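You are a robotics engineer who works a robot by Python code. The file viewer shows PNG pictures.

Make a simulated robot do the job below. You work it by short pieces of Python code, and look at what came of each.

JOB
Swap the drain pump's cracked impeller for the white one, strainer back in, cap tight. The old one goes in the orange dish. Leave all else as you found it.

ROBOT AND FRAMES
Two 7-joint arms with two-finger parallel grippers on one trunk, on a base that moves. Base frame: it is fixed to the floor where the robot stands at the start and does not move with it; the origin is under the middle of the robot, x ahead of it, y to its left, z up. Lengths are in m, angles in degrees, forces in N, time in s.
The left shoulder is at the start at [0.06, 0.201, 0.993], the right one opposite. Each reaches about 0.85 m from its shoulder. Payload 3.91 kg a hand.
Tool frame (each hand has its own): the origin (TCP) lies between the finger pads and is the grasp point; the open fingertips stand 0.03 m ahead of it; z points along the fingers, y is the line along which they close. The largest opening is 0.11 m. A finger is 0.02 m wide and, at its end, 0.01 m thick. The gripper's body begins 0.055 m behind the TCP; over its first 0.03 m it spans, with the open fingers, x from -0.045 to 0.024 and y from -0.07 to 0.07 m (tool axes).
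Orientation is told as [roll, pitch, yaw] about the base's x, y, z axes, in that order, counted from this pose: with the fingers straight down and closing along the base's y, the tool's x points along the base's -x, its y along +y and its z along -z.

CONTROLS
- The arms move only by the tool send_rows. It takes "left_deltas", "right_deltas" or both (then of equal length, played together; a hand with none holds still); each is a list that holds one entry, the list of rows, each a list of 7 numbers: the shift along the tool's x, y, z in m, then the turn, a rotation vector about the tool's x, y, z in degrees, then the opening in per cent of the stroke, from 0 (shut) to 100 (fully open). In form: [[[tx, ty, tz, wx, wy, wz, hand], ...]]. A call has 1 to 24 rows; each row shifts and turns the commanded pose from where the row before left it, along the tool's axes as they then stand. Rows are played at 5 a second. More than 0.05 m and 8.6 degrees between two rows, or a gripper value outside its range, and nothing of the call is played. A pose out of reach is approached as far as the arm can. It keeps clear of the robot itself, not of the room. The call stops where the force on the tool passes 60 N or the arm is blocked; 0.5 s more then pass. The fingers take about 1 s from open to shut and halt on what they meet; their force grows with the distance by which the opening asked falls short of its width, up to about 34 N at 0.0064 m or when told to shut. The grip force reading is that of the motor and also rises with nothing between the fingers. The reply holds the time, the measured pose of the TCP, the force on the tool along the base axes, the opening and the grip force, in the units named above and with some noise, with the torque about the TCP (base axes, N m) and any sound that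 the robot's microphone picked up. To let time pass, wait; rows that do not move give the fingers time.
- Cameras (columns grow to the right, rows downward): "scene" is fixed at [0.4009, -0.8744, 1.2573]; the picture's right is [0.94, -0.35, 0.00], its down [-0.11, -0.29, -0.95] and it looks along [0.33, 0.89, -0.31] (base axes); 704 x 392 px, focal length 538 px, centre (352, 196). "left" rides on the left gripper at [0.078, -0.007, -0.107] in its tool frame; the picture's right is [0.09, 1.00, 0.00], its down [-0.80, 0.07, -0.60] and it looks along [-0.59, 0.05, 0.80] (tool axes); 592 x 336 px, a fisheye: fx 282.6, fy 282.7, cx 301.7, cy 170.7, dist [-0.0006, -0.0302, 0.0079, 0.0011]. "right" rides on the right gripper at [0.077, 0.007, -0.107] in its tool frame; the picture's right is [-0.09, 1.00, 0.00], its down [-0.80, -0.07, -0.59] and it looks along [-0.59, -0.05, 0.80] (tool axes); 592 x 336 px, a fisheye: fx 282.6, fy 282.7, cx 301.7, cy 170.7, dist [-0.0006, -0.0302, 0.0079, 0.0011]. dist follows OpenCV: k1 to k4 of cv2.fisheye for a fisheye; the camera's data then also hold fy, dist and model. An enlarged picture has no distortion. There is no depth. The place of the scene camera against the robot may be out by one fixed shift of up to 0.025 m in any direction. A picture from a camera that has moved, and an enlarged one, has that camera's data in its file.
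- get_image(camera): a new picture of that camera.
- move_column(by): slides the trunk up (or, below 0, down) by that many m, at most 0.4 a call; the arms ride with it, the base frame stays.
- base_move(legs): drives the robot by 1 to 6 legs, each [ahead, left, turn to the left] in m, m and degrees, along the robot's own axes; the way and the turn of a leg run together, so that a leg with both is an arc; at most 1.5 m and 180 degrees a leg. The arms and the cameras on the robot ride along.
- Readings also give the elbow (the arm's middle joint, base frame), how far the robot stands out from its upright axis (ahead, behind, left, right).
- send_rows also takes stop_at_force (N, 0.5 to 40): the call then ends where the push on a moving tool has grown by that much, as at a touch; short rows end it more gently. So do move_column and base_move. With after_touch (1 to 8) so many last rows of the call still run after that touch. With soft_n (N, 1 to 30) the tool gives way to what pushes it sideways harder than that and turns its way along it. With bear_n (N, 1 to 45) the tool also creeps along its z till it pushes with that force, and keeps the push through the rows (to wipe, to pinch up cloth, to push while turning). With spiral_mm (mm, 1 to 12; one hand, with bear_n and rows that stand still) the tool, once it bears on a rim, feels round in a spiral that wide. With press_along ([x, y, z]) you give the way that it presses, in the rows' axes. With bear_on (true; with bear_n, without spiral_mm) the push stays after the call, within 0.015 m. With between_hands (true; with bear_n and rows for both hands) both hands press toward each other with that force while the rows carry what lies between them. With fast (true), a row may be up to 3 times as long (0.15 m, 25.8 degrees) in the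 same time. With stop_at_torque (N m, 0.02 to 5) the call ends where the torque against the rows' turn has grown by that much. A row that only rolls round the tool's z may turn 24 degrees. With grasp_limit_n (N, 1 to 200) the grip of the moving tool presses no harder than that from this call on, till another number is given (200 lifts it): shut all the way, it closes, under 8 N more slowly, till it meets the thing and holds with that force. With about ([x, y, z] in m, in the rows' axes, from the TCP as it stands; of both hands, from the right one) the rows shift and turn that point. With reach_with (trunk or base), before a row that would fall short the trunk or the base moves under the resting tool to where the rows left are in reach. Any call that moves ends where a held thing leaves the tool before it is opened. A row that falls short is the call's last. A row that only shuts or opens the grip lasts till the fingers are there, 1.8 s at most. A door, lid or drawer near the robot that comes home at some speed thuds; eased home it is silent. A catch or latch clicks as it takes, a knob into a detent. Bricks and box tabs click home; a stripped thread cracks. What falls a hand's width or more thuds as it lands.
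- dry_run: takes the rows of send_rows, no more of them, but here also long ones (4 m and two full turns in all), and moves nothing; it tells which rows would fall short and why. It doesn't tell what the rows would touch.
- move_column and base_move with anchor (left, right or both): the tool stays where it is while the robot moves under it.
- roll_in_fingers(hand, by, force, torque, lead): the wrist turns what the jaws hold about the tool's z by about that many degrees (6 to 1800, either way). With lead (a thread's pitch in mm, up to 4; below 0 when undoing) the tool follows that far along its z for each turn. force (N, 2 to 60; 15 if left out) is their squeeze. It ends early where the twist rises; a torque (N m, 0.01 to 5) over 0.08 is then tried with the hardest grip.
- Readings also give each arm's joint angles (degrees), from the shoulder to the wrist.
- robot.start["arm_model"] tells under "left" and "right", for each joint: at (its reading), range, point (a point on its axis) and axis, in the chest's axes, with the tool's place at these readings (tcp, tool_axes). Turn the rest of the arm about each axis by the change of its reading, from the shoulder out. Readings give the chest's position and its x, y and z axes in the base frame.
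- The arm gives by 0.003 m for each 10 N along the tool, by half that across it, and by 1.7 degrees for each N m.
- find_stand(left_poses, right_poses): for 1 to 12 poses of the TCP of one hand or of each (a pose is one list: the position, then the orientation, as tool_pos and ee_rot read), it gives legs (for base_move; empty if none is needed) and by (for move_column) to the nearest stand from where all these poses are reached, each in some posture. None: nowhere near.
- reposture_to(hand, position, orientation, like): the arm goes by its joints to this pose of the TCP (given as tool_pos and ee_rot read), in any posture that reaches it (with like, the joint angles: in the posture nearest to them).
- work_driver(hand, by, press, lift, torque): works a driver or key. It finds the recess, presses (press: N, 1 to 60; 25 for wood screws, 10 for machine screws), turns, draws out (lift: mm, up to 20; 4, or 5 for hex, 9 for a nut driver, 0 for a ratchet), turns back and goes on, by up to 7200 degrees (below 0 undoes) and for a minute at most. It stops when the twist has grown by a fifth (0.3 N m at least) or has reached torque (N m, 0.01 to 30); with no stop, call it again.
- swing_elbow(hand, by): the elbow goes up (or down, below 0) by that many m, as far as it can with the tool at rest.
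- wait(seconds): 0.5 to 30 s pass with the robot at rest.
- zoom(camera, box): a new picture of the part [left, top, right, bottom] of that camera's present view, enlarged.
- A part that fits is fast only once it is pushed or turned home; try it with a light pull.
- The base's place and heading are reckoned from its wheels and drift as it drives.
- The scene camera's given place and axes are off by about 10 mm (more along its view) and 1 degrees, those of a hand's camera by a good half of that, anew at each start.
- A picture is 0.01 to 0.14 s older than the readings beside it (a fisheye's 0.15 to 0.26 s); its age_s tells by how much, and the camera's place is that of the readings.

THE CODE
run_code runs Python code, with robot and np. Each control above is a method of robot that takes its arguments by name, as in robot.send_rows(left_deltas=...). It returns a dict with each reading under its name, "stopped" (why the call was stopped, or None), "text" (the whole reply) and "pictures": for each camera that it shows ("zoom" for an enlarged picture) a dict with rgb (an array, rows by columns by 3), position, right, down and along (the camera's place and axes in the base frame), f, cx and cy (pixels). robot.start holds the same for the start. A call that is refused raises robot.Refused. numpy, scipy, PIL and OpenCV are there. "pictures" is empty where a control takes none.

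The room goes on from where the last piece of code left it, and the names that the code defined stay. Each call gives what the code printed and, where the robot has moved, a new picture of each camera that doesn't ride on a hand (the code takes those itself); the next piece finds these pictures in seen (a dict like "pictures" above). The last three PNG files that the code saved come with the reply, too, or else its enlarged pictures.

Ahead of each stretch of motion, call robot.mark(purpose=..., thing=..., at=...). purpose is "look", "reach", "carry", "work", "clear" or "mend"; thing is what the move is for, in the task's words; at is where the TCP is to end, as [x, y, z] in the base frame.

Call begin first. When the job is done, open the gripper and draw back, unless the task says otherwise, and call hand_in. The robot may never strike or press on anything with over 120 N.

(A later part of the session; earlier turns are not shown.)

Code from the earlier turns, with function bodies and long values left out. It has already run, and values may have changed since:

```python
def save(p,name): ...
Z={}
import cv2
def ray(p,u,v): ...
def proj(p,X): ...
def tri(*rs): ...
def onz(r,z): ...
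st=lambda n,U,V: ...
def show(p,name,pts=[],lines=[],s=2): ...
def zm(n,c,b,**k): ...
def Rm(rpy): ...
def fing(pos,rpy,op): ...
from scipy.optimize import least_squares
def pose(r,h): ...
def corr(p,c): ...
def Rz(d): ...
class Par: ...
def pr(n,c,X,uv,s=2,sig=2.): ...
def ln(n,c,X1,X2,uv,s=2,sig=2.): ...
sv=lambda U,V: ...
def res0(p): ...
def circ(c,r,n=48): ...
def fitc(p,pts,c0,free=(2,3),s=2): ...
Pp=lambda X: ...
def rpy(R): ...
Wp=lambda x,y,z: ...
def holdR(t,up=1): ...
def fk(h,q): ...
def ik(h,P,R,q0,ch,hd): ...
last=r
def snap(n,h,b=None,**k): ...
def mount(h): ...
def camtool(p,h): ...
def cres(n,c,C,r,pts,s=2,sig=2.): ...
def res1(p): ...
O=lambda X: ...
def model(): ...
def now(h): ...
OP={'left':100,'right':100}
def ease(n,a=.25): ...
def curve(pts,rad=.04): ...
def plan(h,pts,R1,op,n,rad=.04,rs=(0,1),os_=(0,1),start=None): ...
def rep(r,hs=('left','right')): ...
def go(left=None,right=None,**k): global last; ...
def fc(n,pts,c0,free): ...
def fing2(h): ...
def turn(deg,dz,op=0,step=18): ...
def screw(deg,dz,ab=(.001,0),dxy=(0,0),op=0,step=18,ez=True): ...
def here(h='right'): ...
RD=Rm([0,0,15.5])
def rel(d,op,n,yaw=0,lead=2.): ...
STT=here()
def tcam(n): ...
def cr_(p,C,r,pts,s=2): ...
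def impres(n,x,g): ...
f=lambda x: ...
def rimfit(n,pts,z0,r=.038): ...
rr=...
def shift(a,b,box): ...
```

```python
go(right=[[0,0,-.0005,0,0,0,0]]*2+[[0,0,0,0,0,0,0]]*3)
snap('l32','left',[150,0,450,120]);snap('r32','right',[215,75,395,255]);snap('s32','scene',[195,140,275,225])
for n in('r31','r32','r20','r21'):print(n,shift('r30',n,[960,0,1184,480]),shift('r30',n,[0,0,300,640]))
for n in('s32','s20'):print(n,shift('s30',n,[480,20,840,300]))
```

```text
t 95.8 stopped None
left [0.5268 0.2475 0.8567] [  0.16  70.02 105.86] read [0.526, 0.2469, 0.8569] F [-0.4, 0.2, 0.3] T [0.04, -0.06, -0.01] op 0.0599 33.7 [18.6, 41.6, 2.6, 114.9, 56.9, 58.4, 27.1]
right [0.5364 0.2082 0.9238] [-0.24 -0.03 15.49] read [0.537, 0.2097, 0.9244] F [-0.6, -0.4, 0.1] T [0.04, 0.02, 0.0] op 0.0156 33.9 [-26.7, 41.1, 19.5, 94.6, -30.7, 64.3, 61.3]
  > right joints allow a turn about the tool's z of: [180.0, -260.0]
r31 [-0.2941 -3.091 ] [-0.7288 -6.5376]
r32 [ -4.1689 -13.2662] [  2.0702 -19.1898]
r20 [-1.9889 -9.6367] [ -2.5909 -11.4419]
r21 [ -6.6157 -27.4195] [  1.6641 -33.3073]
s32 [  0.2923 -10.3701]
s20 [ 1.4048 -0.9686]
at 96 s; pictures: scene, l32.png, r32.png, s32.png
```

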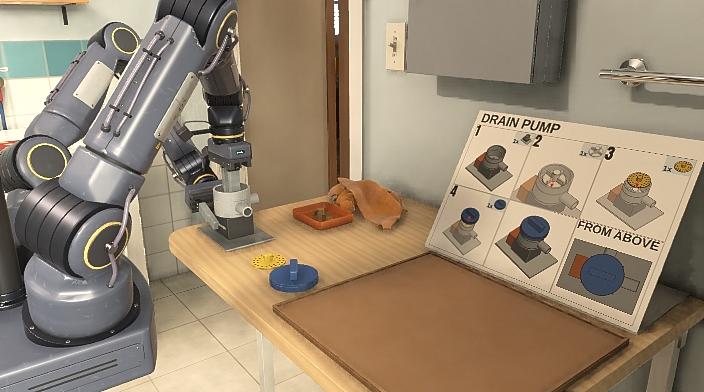

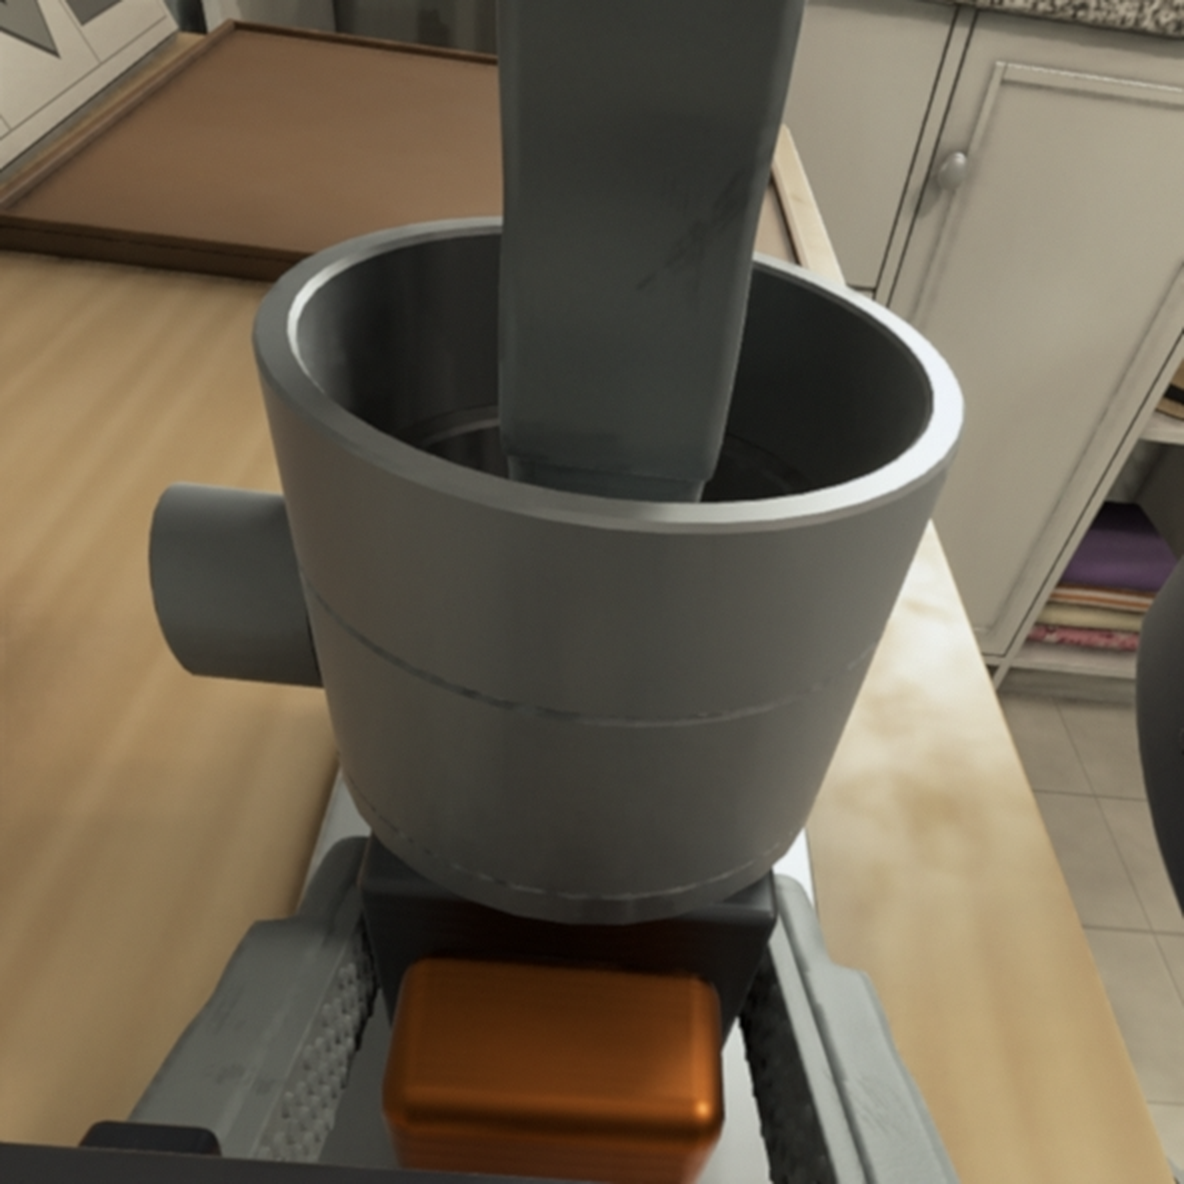

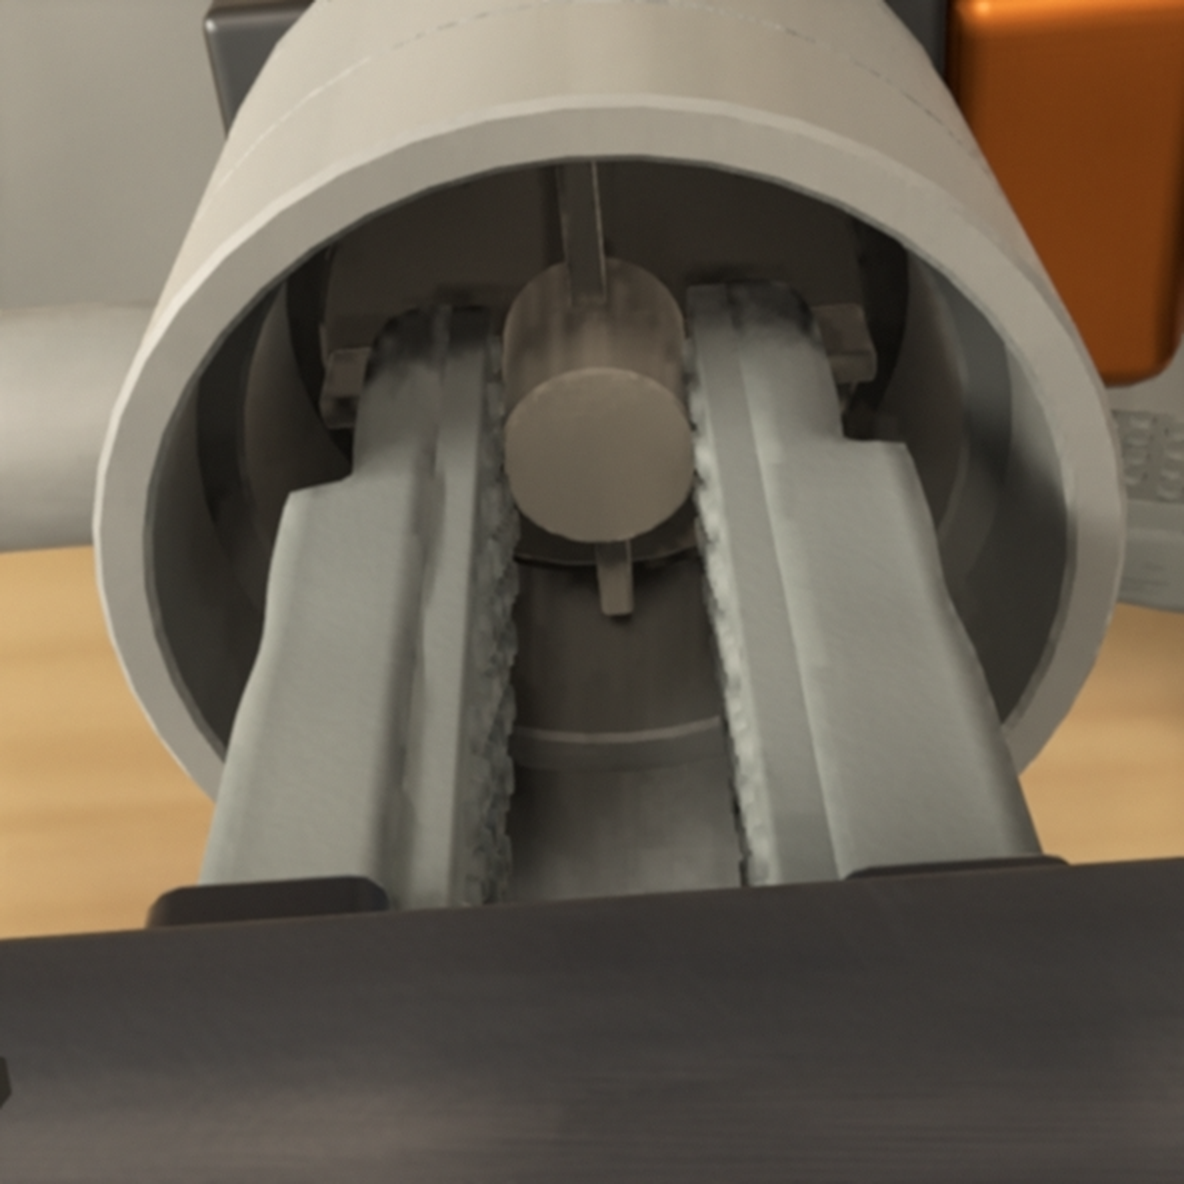

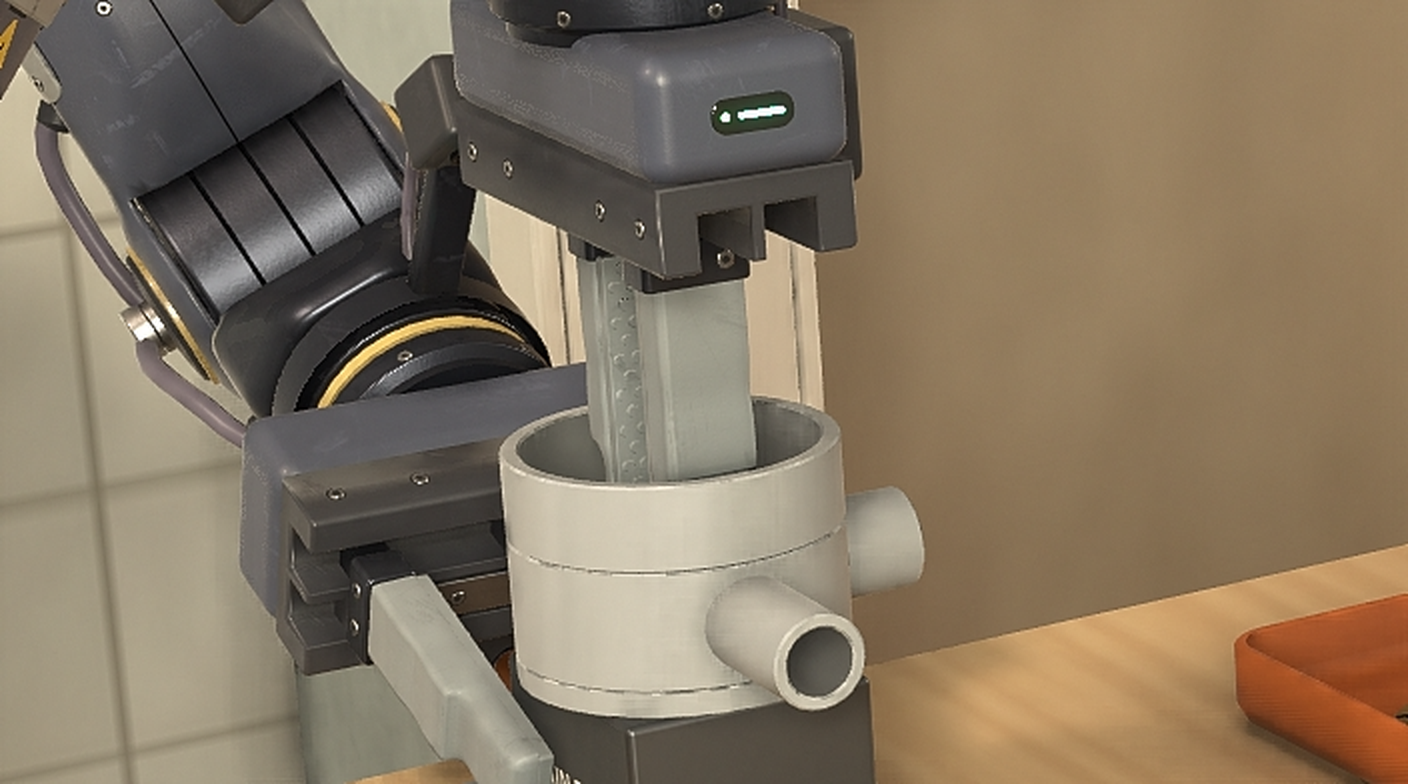

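```python
print([k for k in last if not k.startswith(('left','right'))])
robot.mark(purpose='work',thing='white impeller: lift it clear and press it home again',at=[.536,.209,.922])
go(right=[[0,0,-d,0,0,0,0] for d in[.003,.005,.005,.002]]+[[0,0,d,0,0,0,0] for d in[.002,.003]])
go(right=[[0,0,.0018,0,0,0,0]]*9,stop_at_force=10)
snap('s33','scene',[195,140,275,225]);d=shift('s30','s33',[480,20,840,300]);print(d)
assert abs(d[1])<6
k=(30-last['right_contact_force'][2])/2.7e3
go(right=[[0,0,k/6,0,0,0,0]]*6+[[0,0,0,0,0,0,0]]*3)
snap('s34','scene',[195,140,275,225]);print(shift('s30','s34',[480,20,840,300]));snap('r34','right',[215,75,395,255]);print(last['text'])
```

```text
['stopped', 'text', 'clock', 'trunk travel left (down, up)', 'robot x, y, heading', 'stands out', 'chest position', 'chest axes', 'pictures']
t 97.5 stopped None
left [0.5268 0.2475 0.8567] [  0.16  70.02 105.86] read [0.526, 0.2469, 0.8569] F [-0.7, 0.4, -0.3] T [0.08, 0.01, -0.05] op 0.0599 33.2 [18.6, 41.6, 2.6, 114.9, 56.9, 58.4, 27.1]
right [0.5366 0.209  0.9342] [-0.25 -0.14 15.41] read [0.5369, 0.2092, 0.9351] F [0.8, 0.4, 0.7] T [0.04, -0.06, 0.01] op 0.0156 34.1 [-27.1, 40.3, 19.8, 94.0, -30.1, 65.7, 61.0]
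  > right joints allow a turn about the tool's z of: [180.0, -260.0]
t 100.0 stopped stopped in row 9 (right hand): the force on the tool changed by as much as was asked; the commanded pose now lies on the row's line, as far along as the tool got
left [0.5268 0.2475 0.8567] [  0.16  70.02 105.86] read [0.526, 0.2469, 0.8569] F [-0.1, 0.4, 0.2] T [0.11, 0.01, 0.01] op 0.0599 34.1 [18.5, 41.6, 2.6, 114.9, 56.9, 58.4, 27.1]
right [0.5368 0.21   0.9235] [-0.2   0.04 15.47] read [0.537, 0.2097, 0.923] F [-2.1, -0.4, -0.1] T [0.0, 0.03, 0.02] op 0.0156 34.1 [-26.9, 41.3, 19.1, 94.7, -30.6, 64.0, 61.2]
  > right joints allow a turn about the tool's z of: [180.0, -260.0]
  > stopped in row 9 (right hand): the force on the tool changed by as much as was asked; the commanded pose now lies on the row's line, as far along as the tool got
[ 2.2711 -1.635 ]
t 101.9 stopped None
left [0.5268 0.2475 0.8567] [  0.16  70.02 105.86] read [0.526, 0.2469, 0.8569] F [-0.1, 2.7, 0.0] T [0.02, -0.04, 0.0] op 0.0599 33.8 [18.6, 41.9, 2.5, 114.6, 56.8, 58.5, 27.2]
right [0.5362 0.2094 0.9225] [-0.16 -0.3  15.46] read [0.5367, 0.2099, 0.9228] F [-1.0, -5.6, 29.0] T [-0.07, 0.02, 0.02] op 0.0156 33.9 [-27.0, 41.4, 18.9, 94.6, -30.8, 63.7, 61.3]
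  > right joints allow a turn about the tool's z of: [180.0, -260.0]
[ 0.1185 -0.722 ]
clock: 101.9
left_tool_pos: [0.526, 0.2469, 0.8569]
left_ee_rot: [0.0, 70.0, 105.7]
left_contact_force: [-0.1, 2.7, 0.0]
left_mean force: [0.87, 2.59, -0.05]
left_wrist_torque: [0.02, -0.04, 0.0]
left_opening: 0.0599
left_gripper_force: 33.8
left_joint angles: [18.6, 41.9, 2.5, 114.6, 56.8, 58.5, 27.2]
left_elbow: [0.3392, 0.4682, 1.2039]
right_tool_pos: [0.5367, 0.2099, 0.9228]
right_ee_rot: [-0.2, -0.4, 15.4]
right_contact_force: [-1.0, -5.6, 29.0]
right_mean force: [-0.29, -4.89, 27.98]
right_wrist_torque: [-0.07, 0.02, 0.02]
right_opening: 0.0156
right_gripper_force: 33.9
right_joint angles: [-27.0, 41.4, 18.9, 94.6, -30.8, 63.7, 61.3]
right_elbow: [0.4685, -0.0651, 1.2664]
right joints allow a turn about the tool's z of: [180.0, -260.0]
trunk travel left (down, up): [-0.438, 0.152]
robot x, y, heading: [0.1694, 0.0528, 15.3]
stands out: [0.453, 0.287, 0.426, 0.295]
chest position: [0.1701, 0.0529, 0.9935]
chest axes: [[0.9633, 0.2685, -0.0006], [-0.2685, 0.9633, -0.0003], [0.0005, 0.0005, 1.0]]
at 102 s; pictures: scene, s33.png, s34.png, r34.png
```

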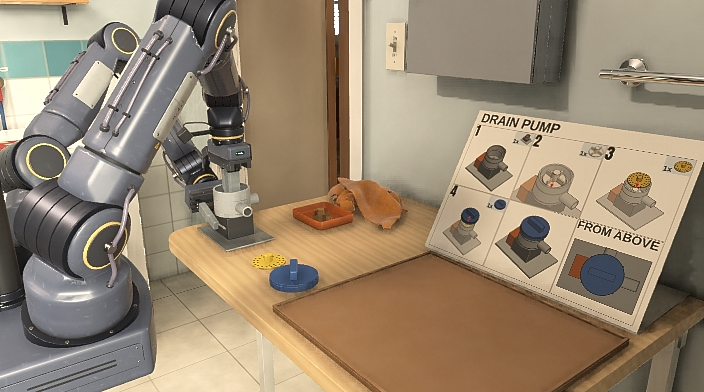

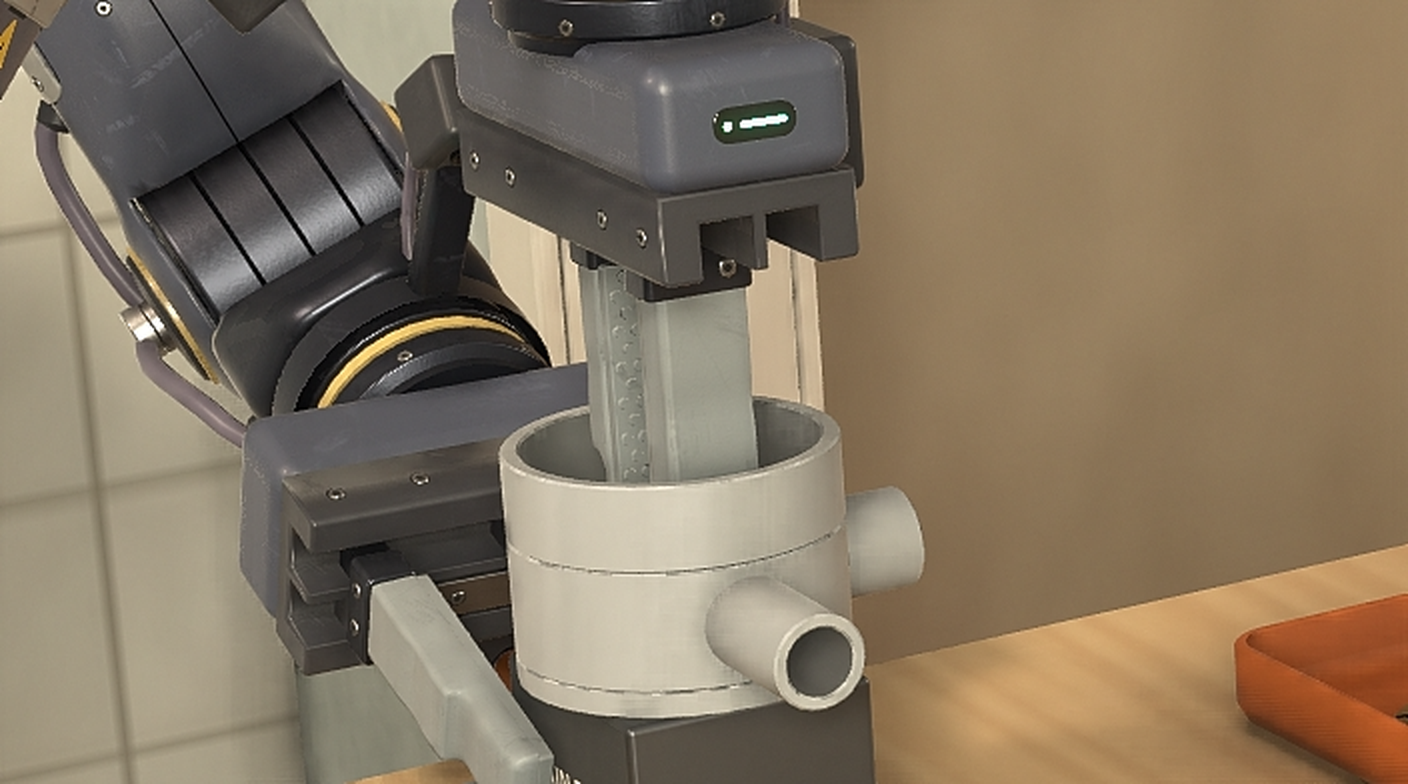

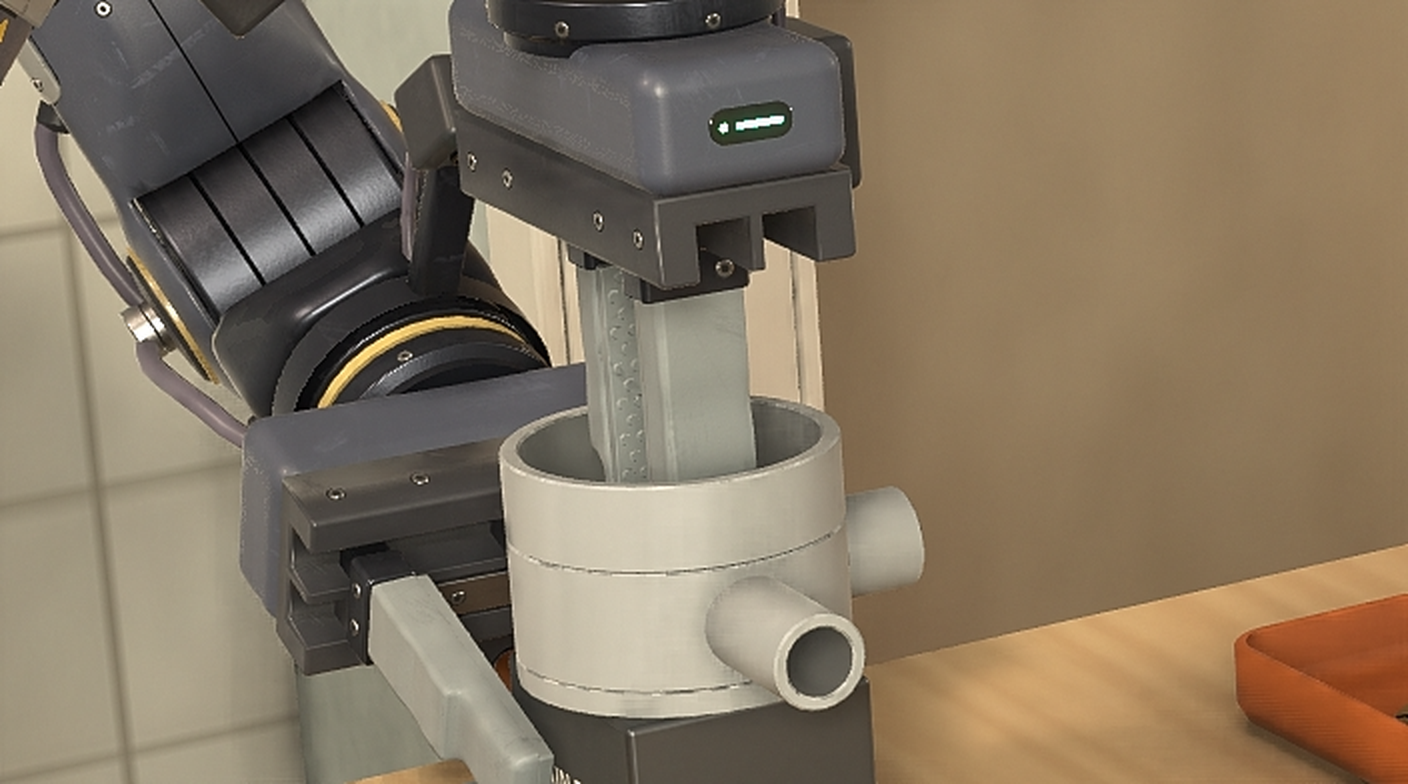

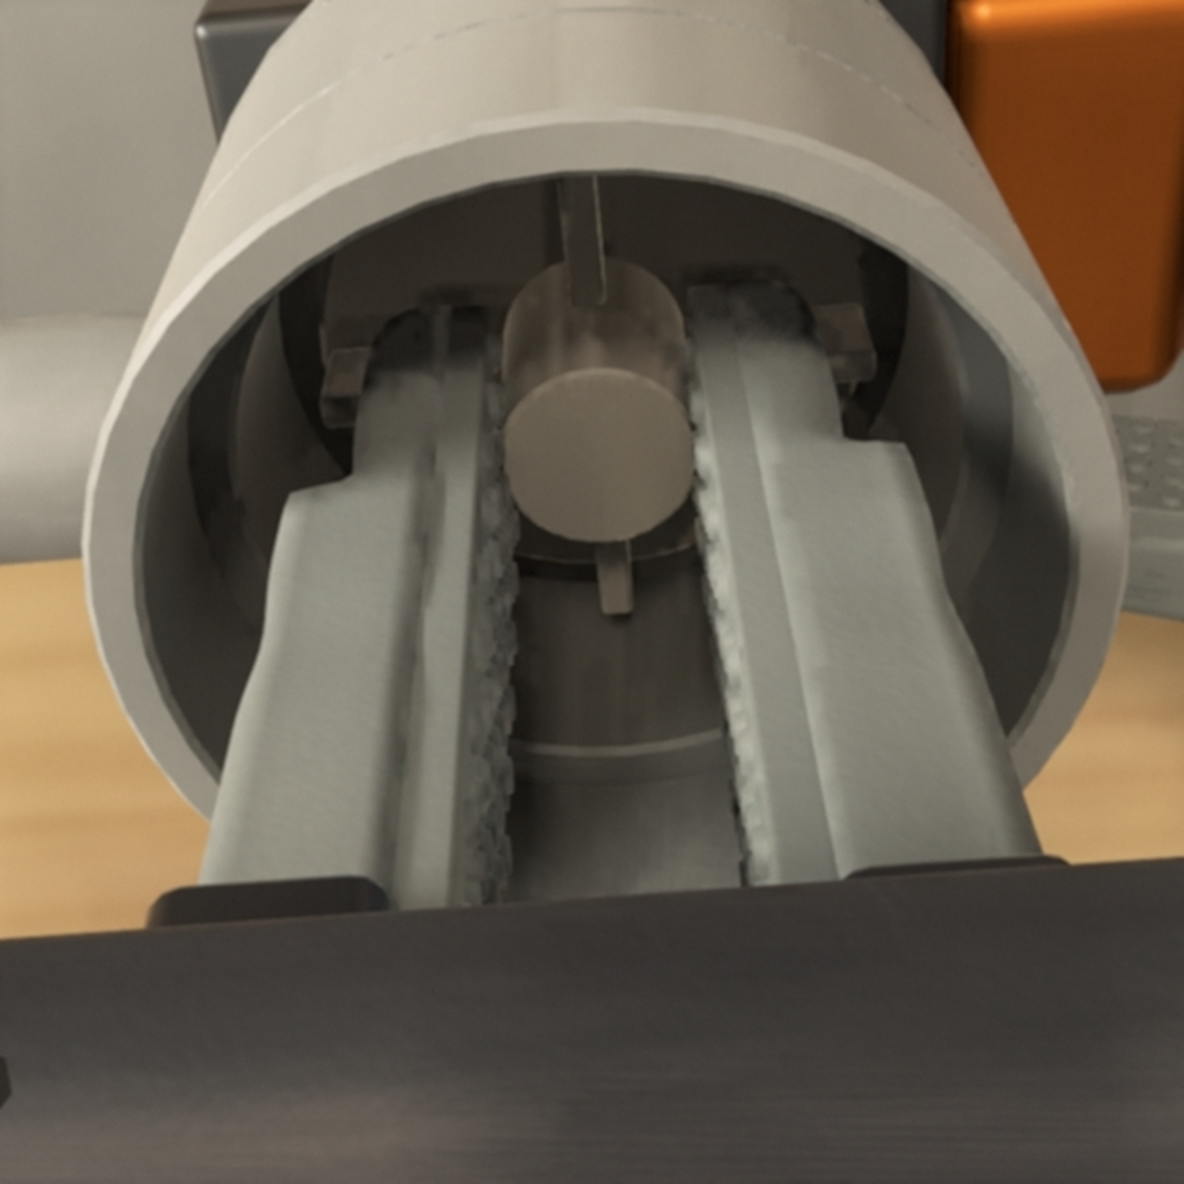

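```python
def q(rows,**k):
    global last
    OP['right']=rows[-1][6];last=robot.send_rows(right_deltas=[rows],**k);return last
def rise():
    Z['t']=robot.zoom(camera='scene',box=[195,140,275,225])['pictures']['zoom'];return -shift('s34','t',[480,20,840,300])[1]/4.55
still=[[0,0,0,0,0,0,0]]*3
q([[0,-.0001,-d,0,0,0,0] for d in[.003,.003,.003,.0018]]+still);print(last['right_mean force'],rise())
for i in range(8):
    if last['right_mean force'][2]<-1.3 or rise()>.75: break
    q([[0,0,-.0003,0,0,0,0]]+still);print(last['right_mean force'],rise())
rep(last)
```

```text
[-0.09, 2.31, 0.57] -0.04412967
[-0.17, 2.44, -0.63] 0.12338209
[-0.17, 2.39, -0.56] 0.17188387
[-0.16, 2.6, -0.47] 0.2336447
[-0.26, 2.47, -0.62] 0.27022725
[-0.29, 2.21, -0.33] 0.30147755
[-0.06, 2.49, -0.65] 0.34857848
[-0.36, 2.88, -1.47] 1.1701201
t 109.7 stopped None
left [0.5268 0.2475 0.8567] [  0.16  70.02 105.86] read [0.526, 0.2469, 0.8569] F [-0.3, -0.3, -1.7] T [0.07, 0.01, 0.02] op 0.0599 34.1 [18.5, 41.6, 2.6, 114.9, 57.0, 58.3, 27.1]
right [0.5362 0.2077 0.923 ] [-0.16 -0.12 15.51] read [0.5355, 0.2089, 0.9247] F [-0.1, 2.1, -2.2] T [0.12, 0.02, 0.01] op 0.0156 34.2 [-27.0, 41.0, 19.0, 94.9, -30.4, 63.8, 61.1]
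  > right joints allow a turn about the tool's z of: [180.0, -260.0]
at 110 s; pictures: scene, 312_zoom.png, 313_zoom.png, 315_zoom.png
```

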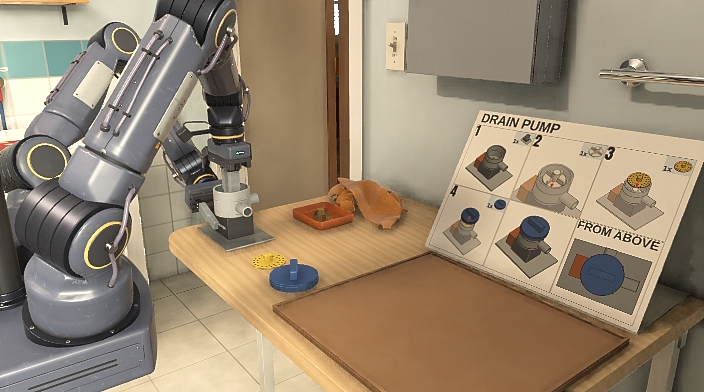

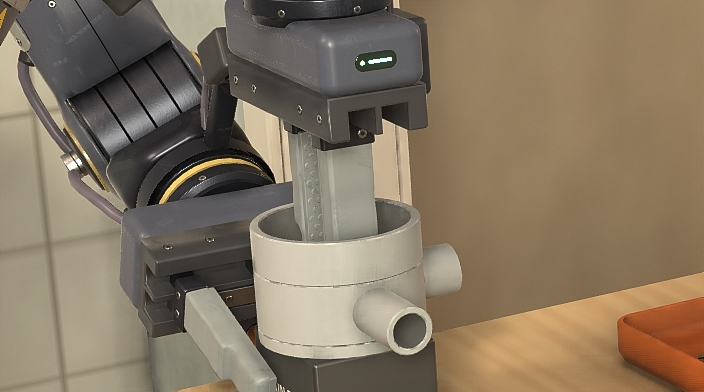

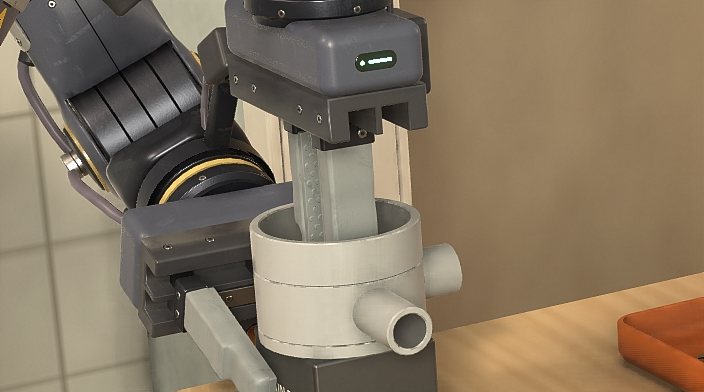

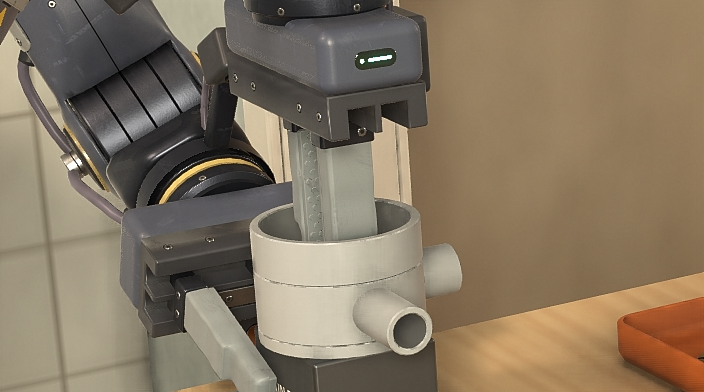

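```python
go(right=[[0,.0004,.002,0,0,0,0],[0,0,.0015,0,0,0,0],[0,0,.0005,0,0,0,0],[0,0,0,0,0,0,0]]);print(rise())
assert abs(rise())<.4
robot.mark(purpose='clear',thing='white impeller',at=[.5365,.209,.97])
go(right=[[0,0,0,0,0,0,22]])
go(right=rel([0,0,-.049],22,5))
snap('r35','right',[240,60,370,190])
```

```text
t 110.6 stopped None
left [0.5268 0.2475 0.8567] [  0.16  70.02 105.86] read [0.526, 0.2469, 0.8569] F [0.2, 1.3, -0.3] T [0.08, 0.01, -0.02] op 0.0599 34.3 [18.6, 41.7, 2.6, 114.8, 56.9, 58.4, 27.1]
right [0.5365 0.209  0.9224] [-0.24 -0.18 15.46] read [0.5374, 0.2087, 0.9229] F [-1.2, 0.5, 4.2] T [0.04, -0.02, 0.02] op 0.0156 34.2 [-27.1, 41.2, 18.9, 94.9, -30.5, 63.7, 61.2]
  > right joints allow a turn about the tool's z of: [180.0, -260.0]
-0.034942422
t 112.2 stopped None
left [0.5268 0.2475 0.8567] [  0.16  70.02 105.86] read [0.526, 0.2469, 0.8569] F [0.1, 1.3, 0.0] T [0.09, -0.01, -0.02] op 0.0599 33.8 [18.6, 41.6, 2.6, 114.9, 56.9, 58.4, 27.1]
right [0.5362 0.2104 0.9228] [-0.25  0.03 15.44] read [0.5366, 0.2088, 0.9236] F [-0.3, 0.3, 0.6] T [0.01, 0.01, 0.0] op 0.0245 0.0 [-27.1, 41.3, 18.9, 94.7, -30.4, 64.0, 61.1]
  > right joints allow a turn about the tool's z of: [180.0, -260.0]
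t 113.5 stopped None
left [0.5268 0.2475 0.8567] [  0.16  70.02 105.86] read [0.526, 0.2469, 0.8569] F [-1.4, 1.7, 0.5] T [0.03, -0.03, 0.02] op 0.0599 33.4 [18.6, 41.7, 2.6, 114.9, 56.9, 58.4, 27.1]
right [0.5366 0.2088 0.9694] [-0.26  0.04 15.53] read [0.5377, 0.2087, 0.9696] F [-0.1, 0.3, 0.3] T [-0.01, 0.01, 0.01] op 0.0245 0.1 [-28.1, 37.8, 20.1, 90.8, -27.8, 71.0, 59.2]
  > right joints allow a turn about the tool's z of: [180.0, -260.0]
at 114 s; pictures: scene, r35.png
```

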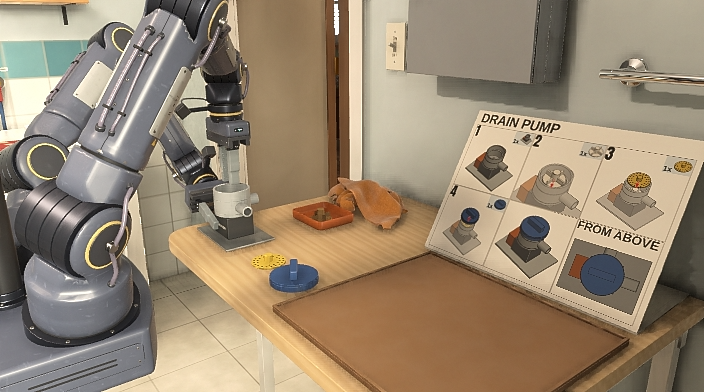

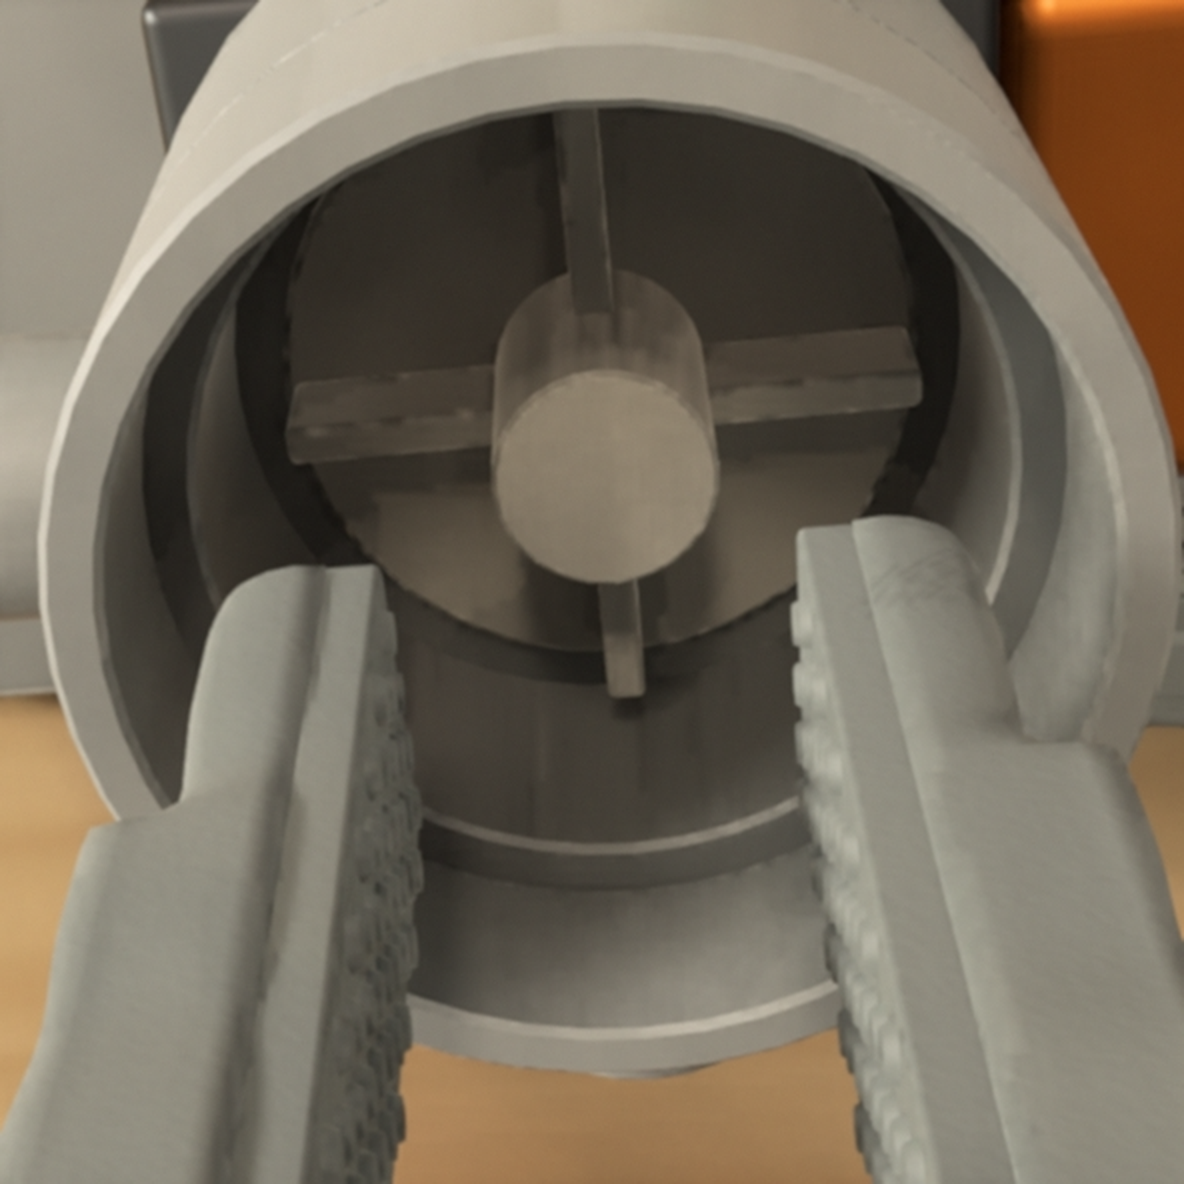

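```python
S=STT[0];print(S)
robot.mark(purpose='reach',thing='strainer',at=[float(x) for x in S])
P,R=here()
go(right=plan('right',[P+[0,0,.012],Wp(-.008,-.15,.975),S+[0,0,.06],S+[0,0,.018]],RD,28,11,rad=.04,start=(P,R))+[[0,0,0,0,0,0,28]])
snap('r36','right',[200,60,400,230])
```

```text
[0.5745 0.0465 0.854 ]
t 116.1 stopped None
left [0.5268 0.2475 0.8568] [  0.16  70.05 105.85] read [0.526, 0.2469, 0.8569] F [-0.9, 3.0, 0.3] T [0.07, -0.04, 0.0] op 0.0599 33.1 [18.6, 41.7, 2.6, 114.8, 56.9, 58.4, 27.0]
right [0.574  0.048  0.8707] [ 0.16 -0.12 15.56] read [0.5739, 0.0462, 0.8706] F [-0.4, -0.1, -1.3] T [0.0, -0.03, 0.04] op 0.0306 0.0 [-7.3, 28.5, 13.5, 115.5, -34.1, 49.0, 45.1]
  > right joints allow a turn about the tool's z of: [210.0, -240.0]
at 116 s; pictures: scene, r36.png
```

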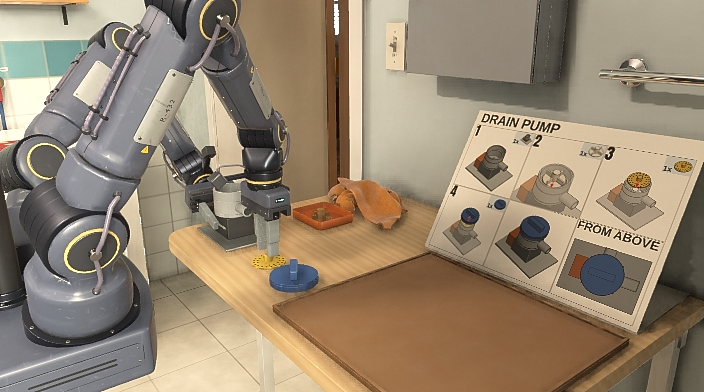

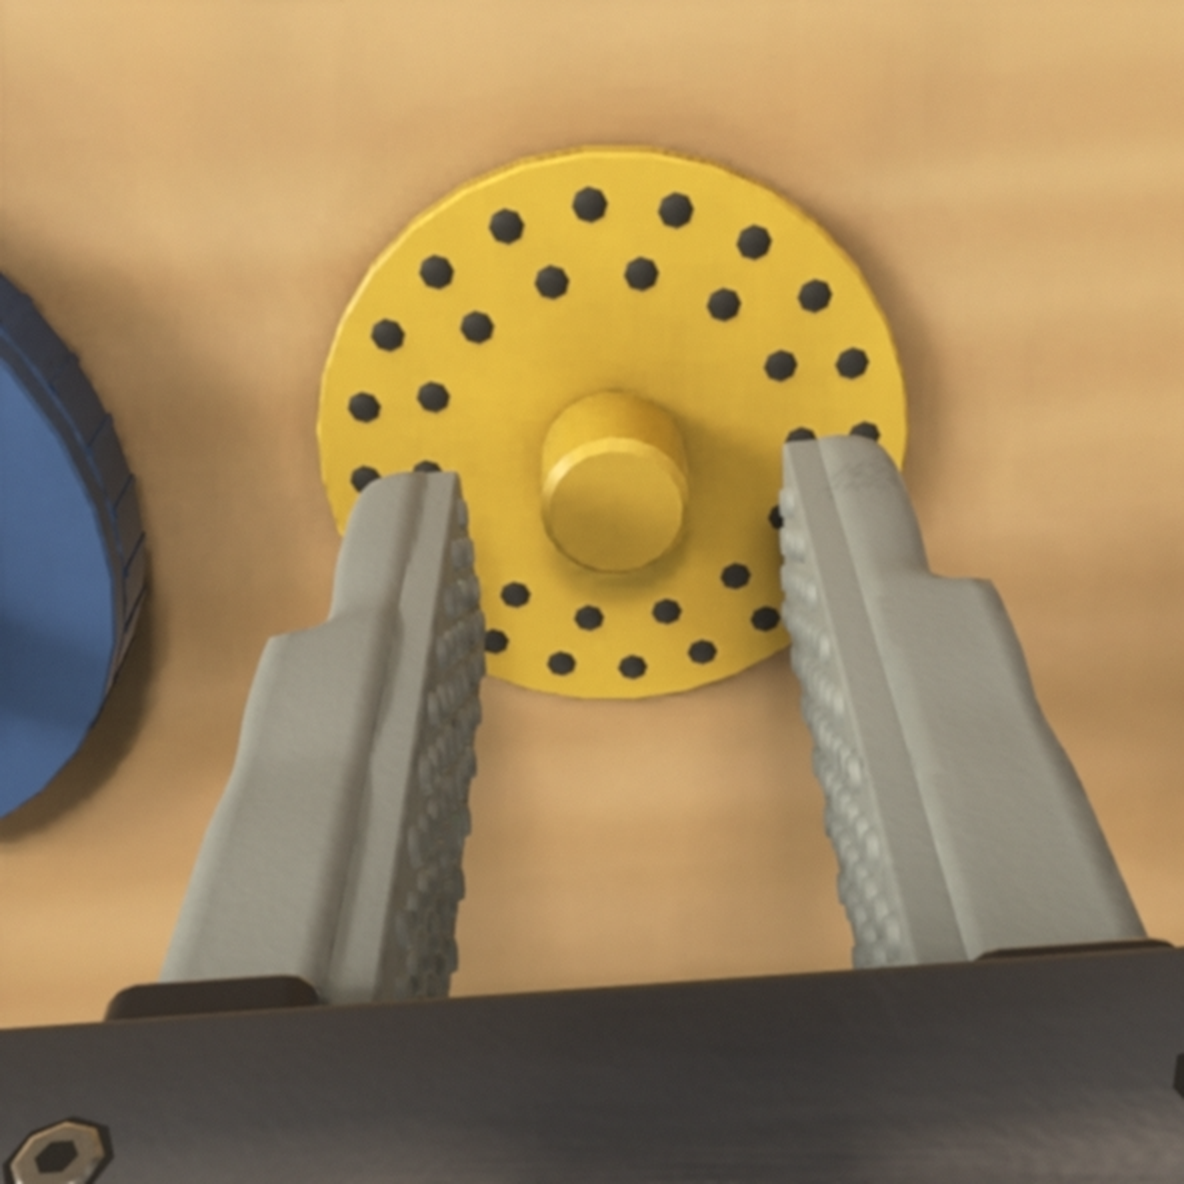

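```python
H={'r18':[(602,262),(698,268),(784,302),(850,360),(890,433),(510,286),(433,335),(379,403),(353,480),(646,754),(599,702),(684,695)],
   'r36':[(589,204),(676,210),(754,242),(815,295),(852,363),(506,226),(436,271),(387,335),(364,407),(632,667),(589,617),(666,611)]}
p=tcam('r18');X18=np.array([onz(ray(p,u/2,v/2),.0325) for u,v in H['r18']])
def sfit(n):
    p=tcam(n);o=least_squares(lambda x:(proj(p,X18@Rz(x[3]).T+x[:3])*2-np.array(H[n])).ravel(),[0,0,0,0],x_scale=[.001]*3+[1]);print(n,o.x,np.sqrt(np.mean(o.fun**2)));return o.x
d=sfit('r36');assert abs(d[2]-.0167)<.003
go(right=rel([d[0],d[1]*.7,d[2]-.0003],22,3)+[[0,0,0,0,0,0,0]])
snap('r37','right',[200,60,400,230])
```

```text
r36 [-0.0001 -0.0011  0.0184 -0.0235] 0.4737597704444774
t 117.8 stopped None
left [0.5268 0.2475 0.8568] [  0.16  70.05 105.85] read [0.526, 0.2469, 0.8569] F [-1.0, 2.2, 0.1] T [0.06, -0.05, 0.05] op 0.0599 33.8 [18.6, 41.8, 2.6, 114.8, 56.9, 58.4, 27.1]
right [0.5739 0.0469 0.8539] [ 0.01  0.02 15.61] read [0.574, 0.0466, 0.8543] F [-0.1, 0.5, 2.0] T [-0.05, -0.05, 0.01] op 0.0145 33.8 [-7.6, 30.7, 12.1, 116.1, -36.0, 46.4, 46.4]
  > right joints allow a turn about the tool's z of: [210.0, -240.0]
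at 118 s; pictures: scene, r37.png
```

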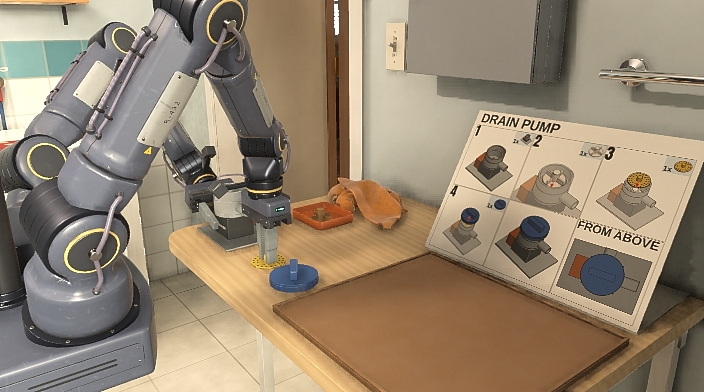

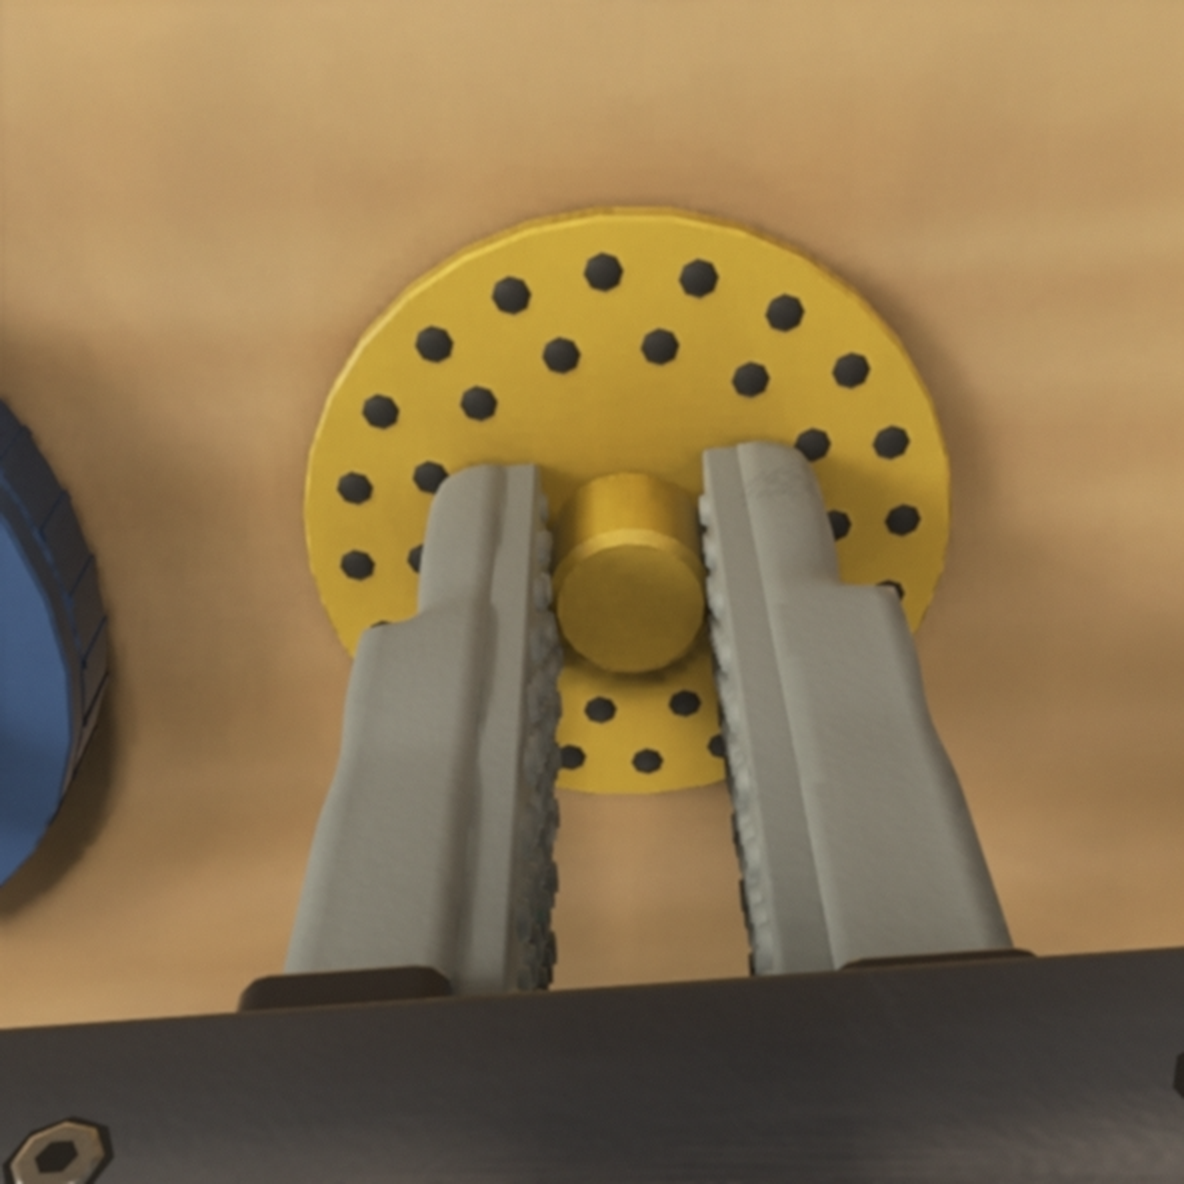

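```python
robot.mark(purpose='carry',thing='strainer, back into the pump',at=[.536,.2087,.942])
P,R=here()
go(right=plan('right',[P+[0,0,.075],Wp(-.008,-.135,.992),[.536,.2087,.995],[.536,.2087,.966]],RD,0,13,rad=.04,start=(P,R))+[[0,0,0,0,0,0,0]])
snap('l38','left',[150,0,450,120]);snap('r38','right',[200,60,400,230]);snap('s38','scene',[200,165,265,225])
```

```text
t 120.7 stopped None
left [0.5268 0.2474 0.8568] [  0.15  70.   105.87] read [0.5259, 0.2469, 0.8569] F [-1.0, 1.1, 0.1] T [0.08, 0.0, 0.01] op 0.0599 33.3 [18.5, 41.6, 2.6, 114.9, 57.0, 58.3, 27.1]
right [0.5371 0.2086 0.965 ] [ 0.04  0.15 15.6 ] read [0.5371, 0.2084, 0.9652] F [-0.7, -0.5, -1.0] T [0.0, -0.02, -0.02] op 0.0145 33.5 [-27.4, 38.0, 20.5, 91.3, -28.1, 70.2, 59.2]
  > right joints allow a turn about the tool's z of: [180.0, -260.0]
at 121 s; pictures: scene, l38.png, r38.png, s38.png
```

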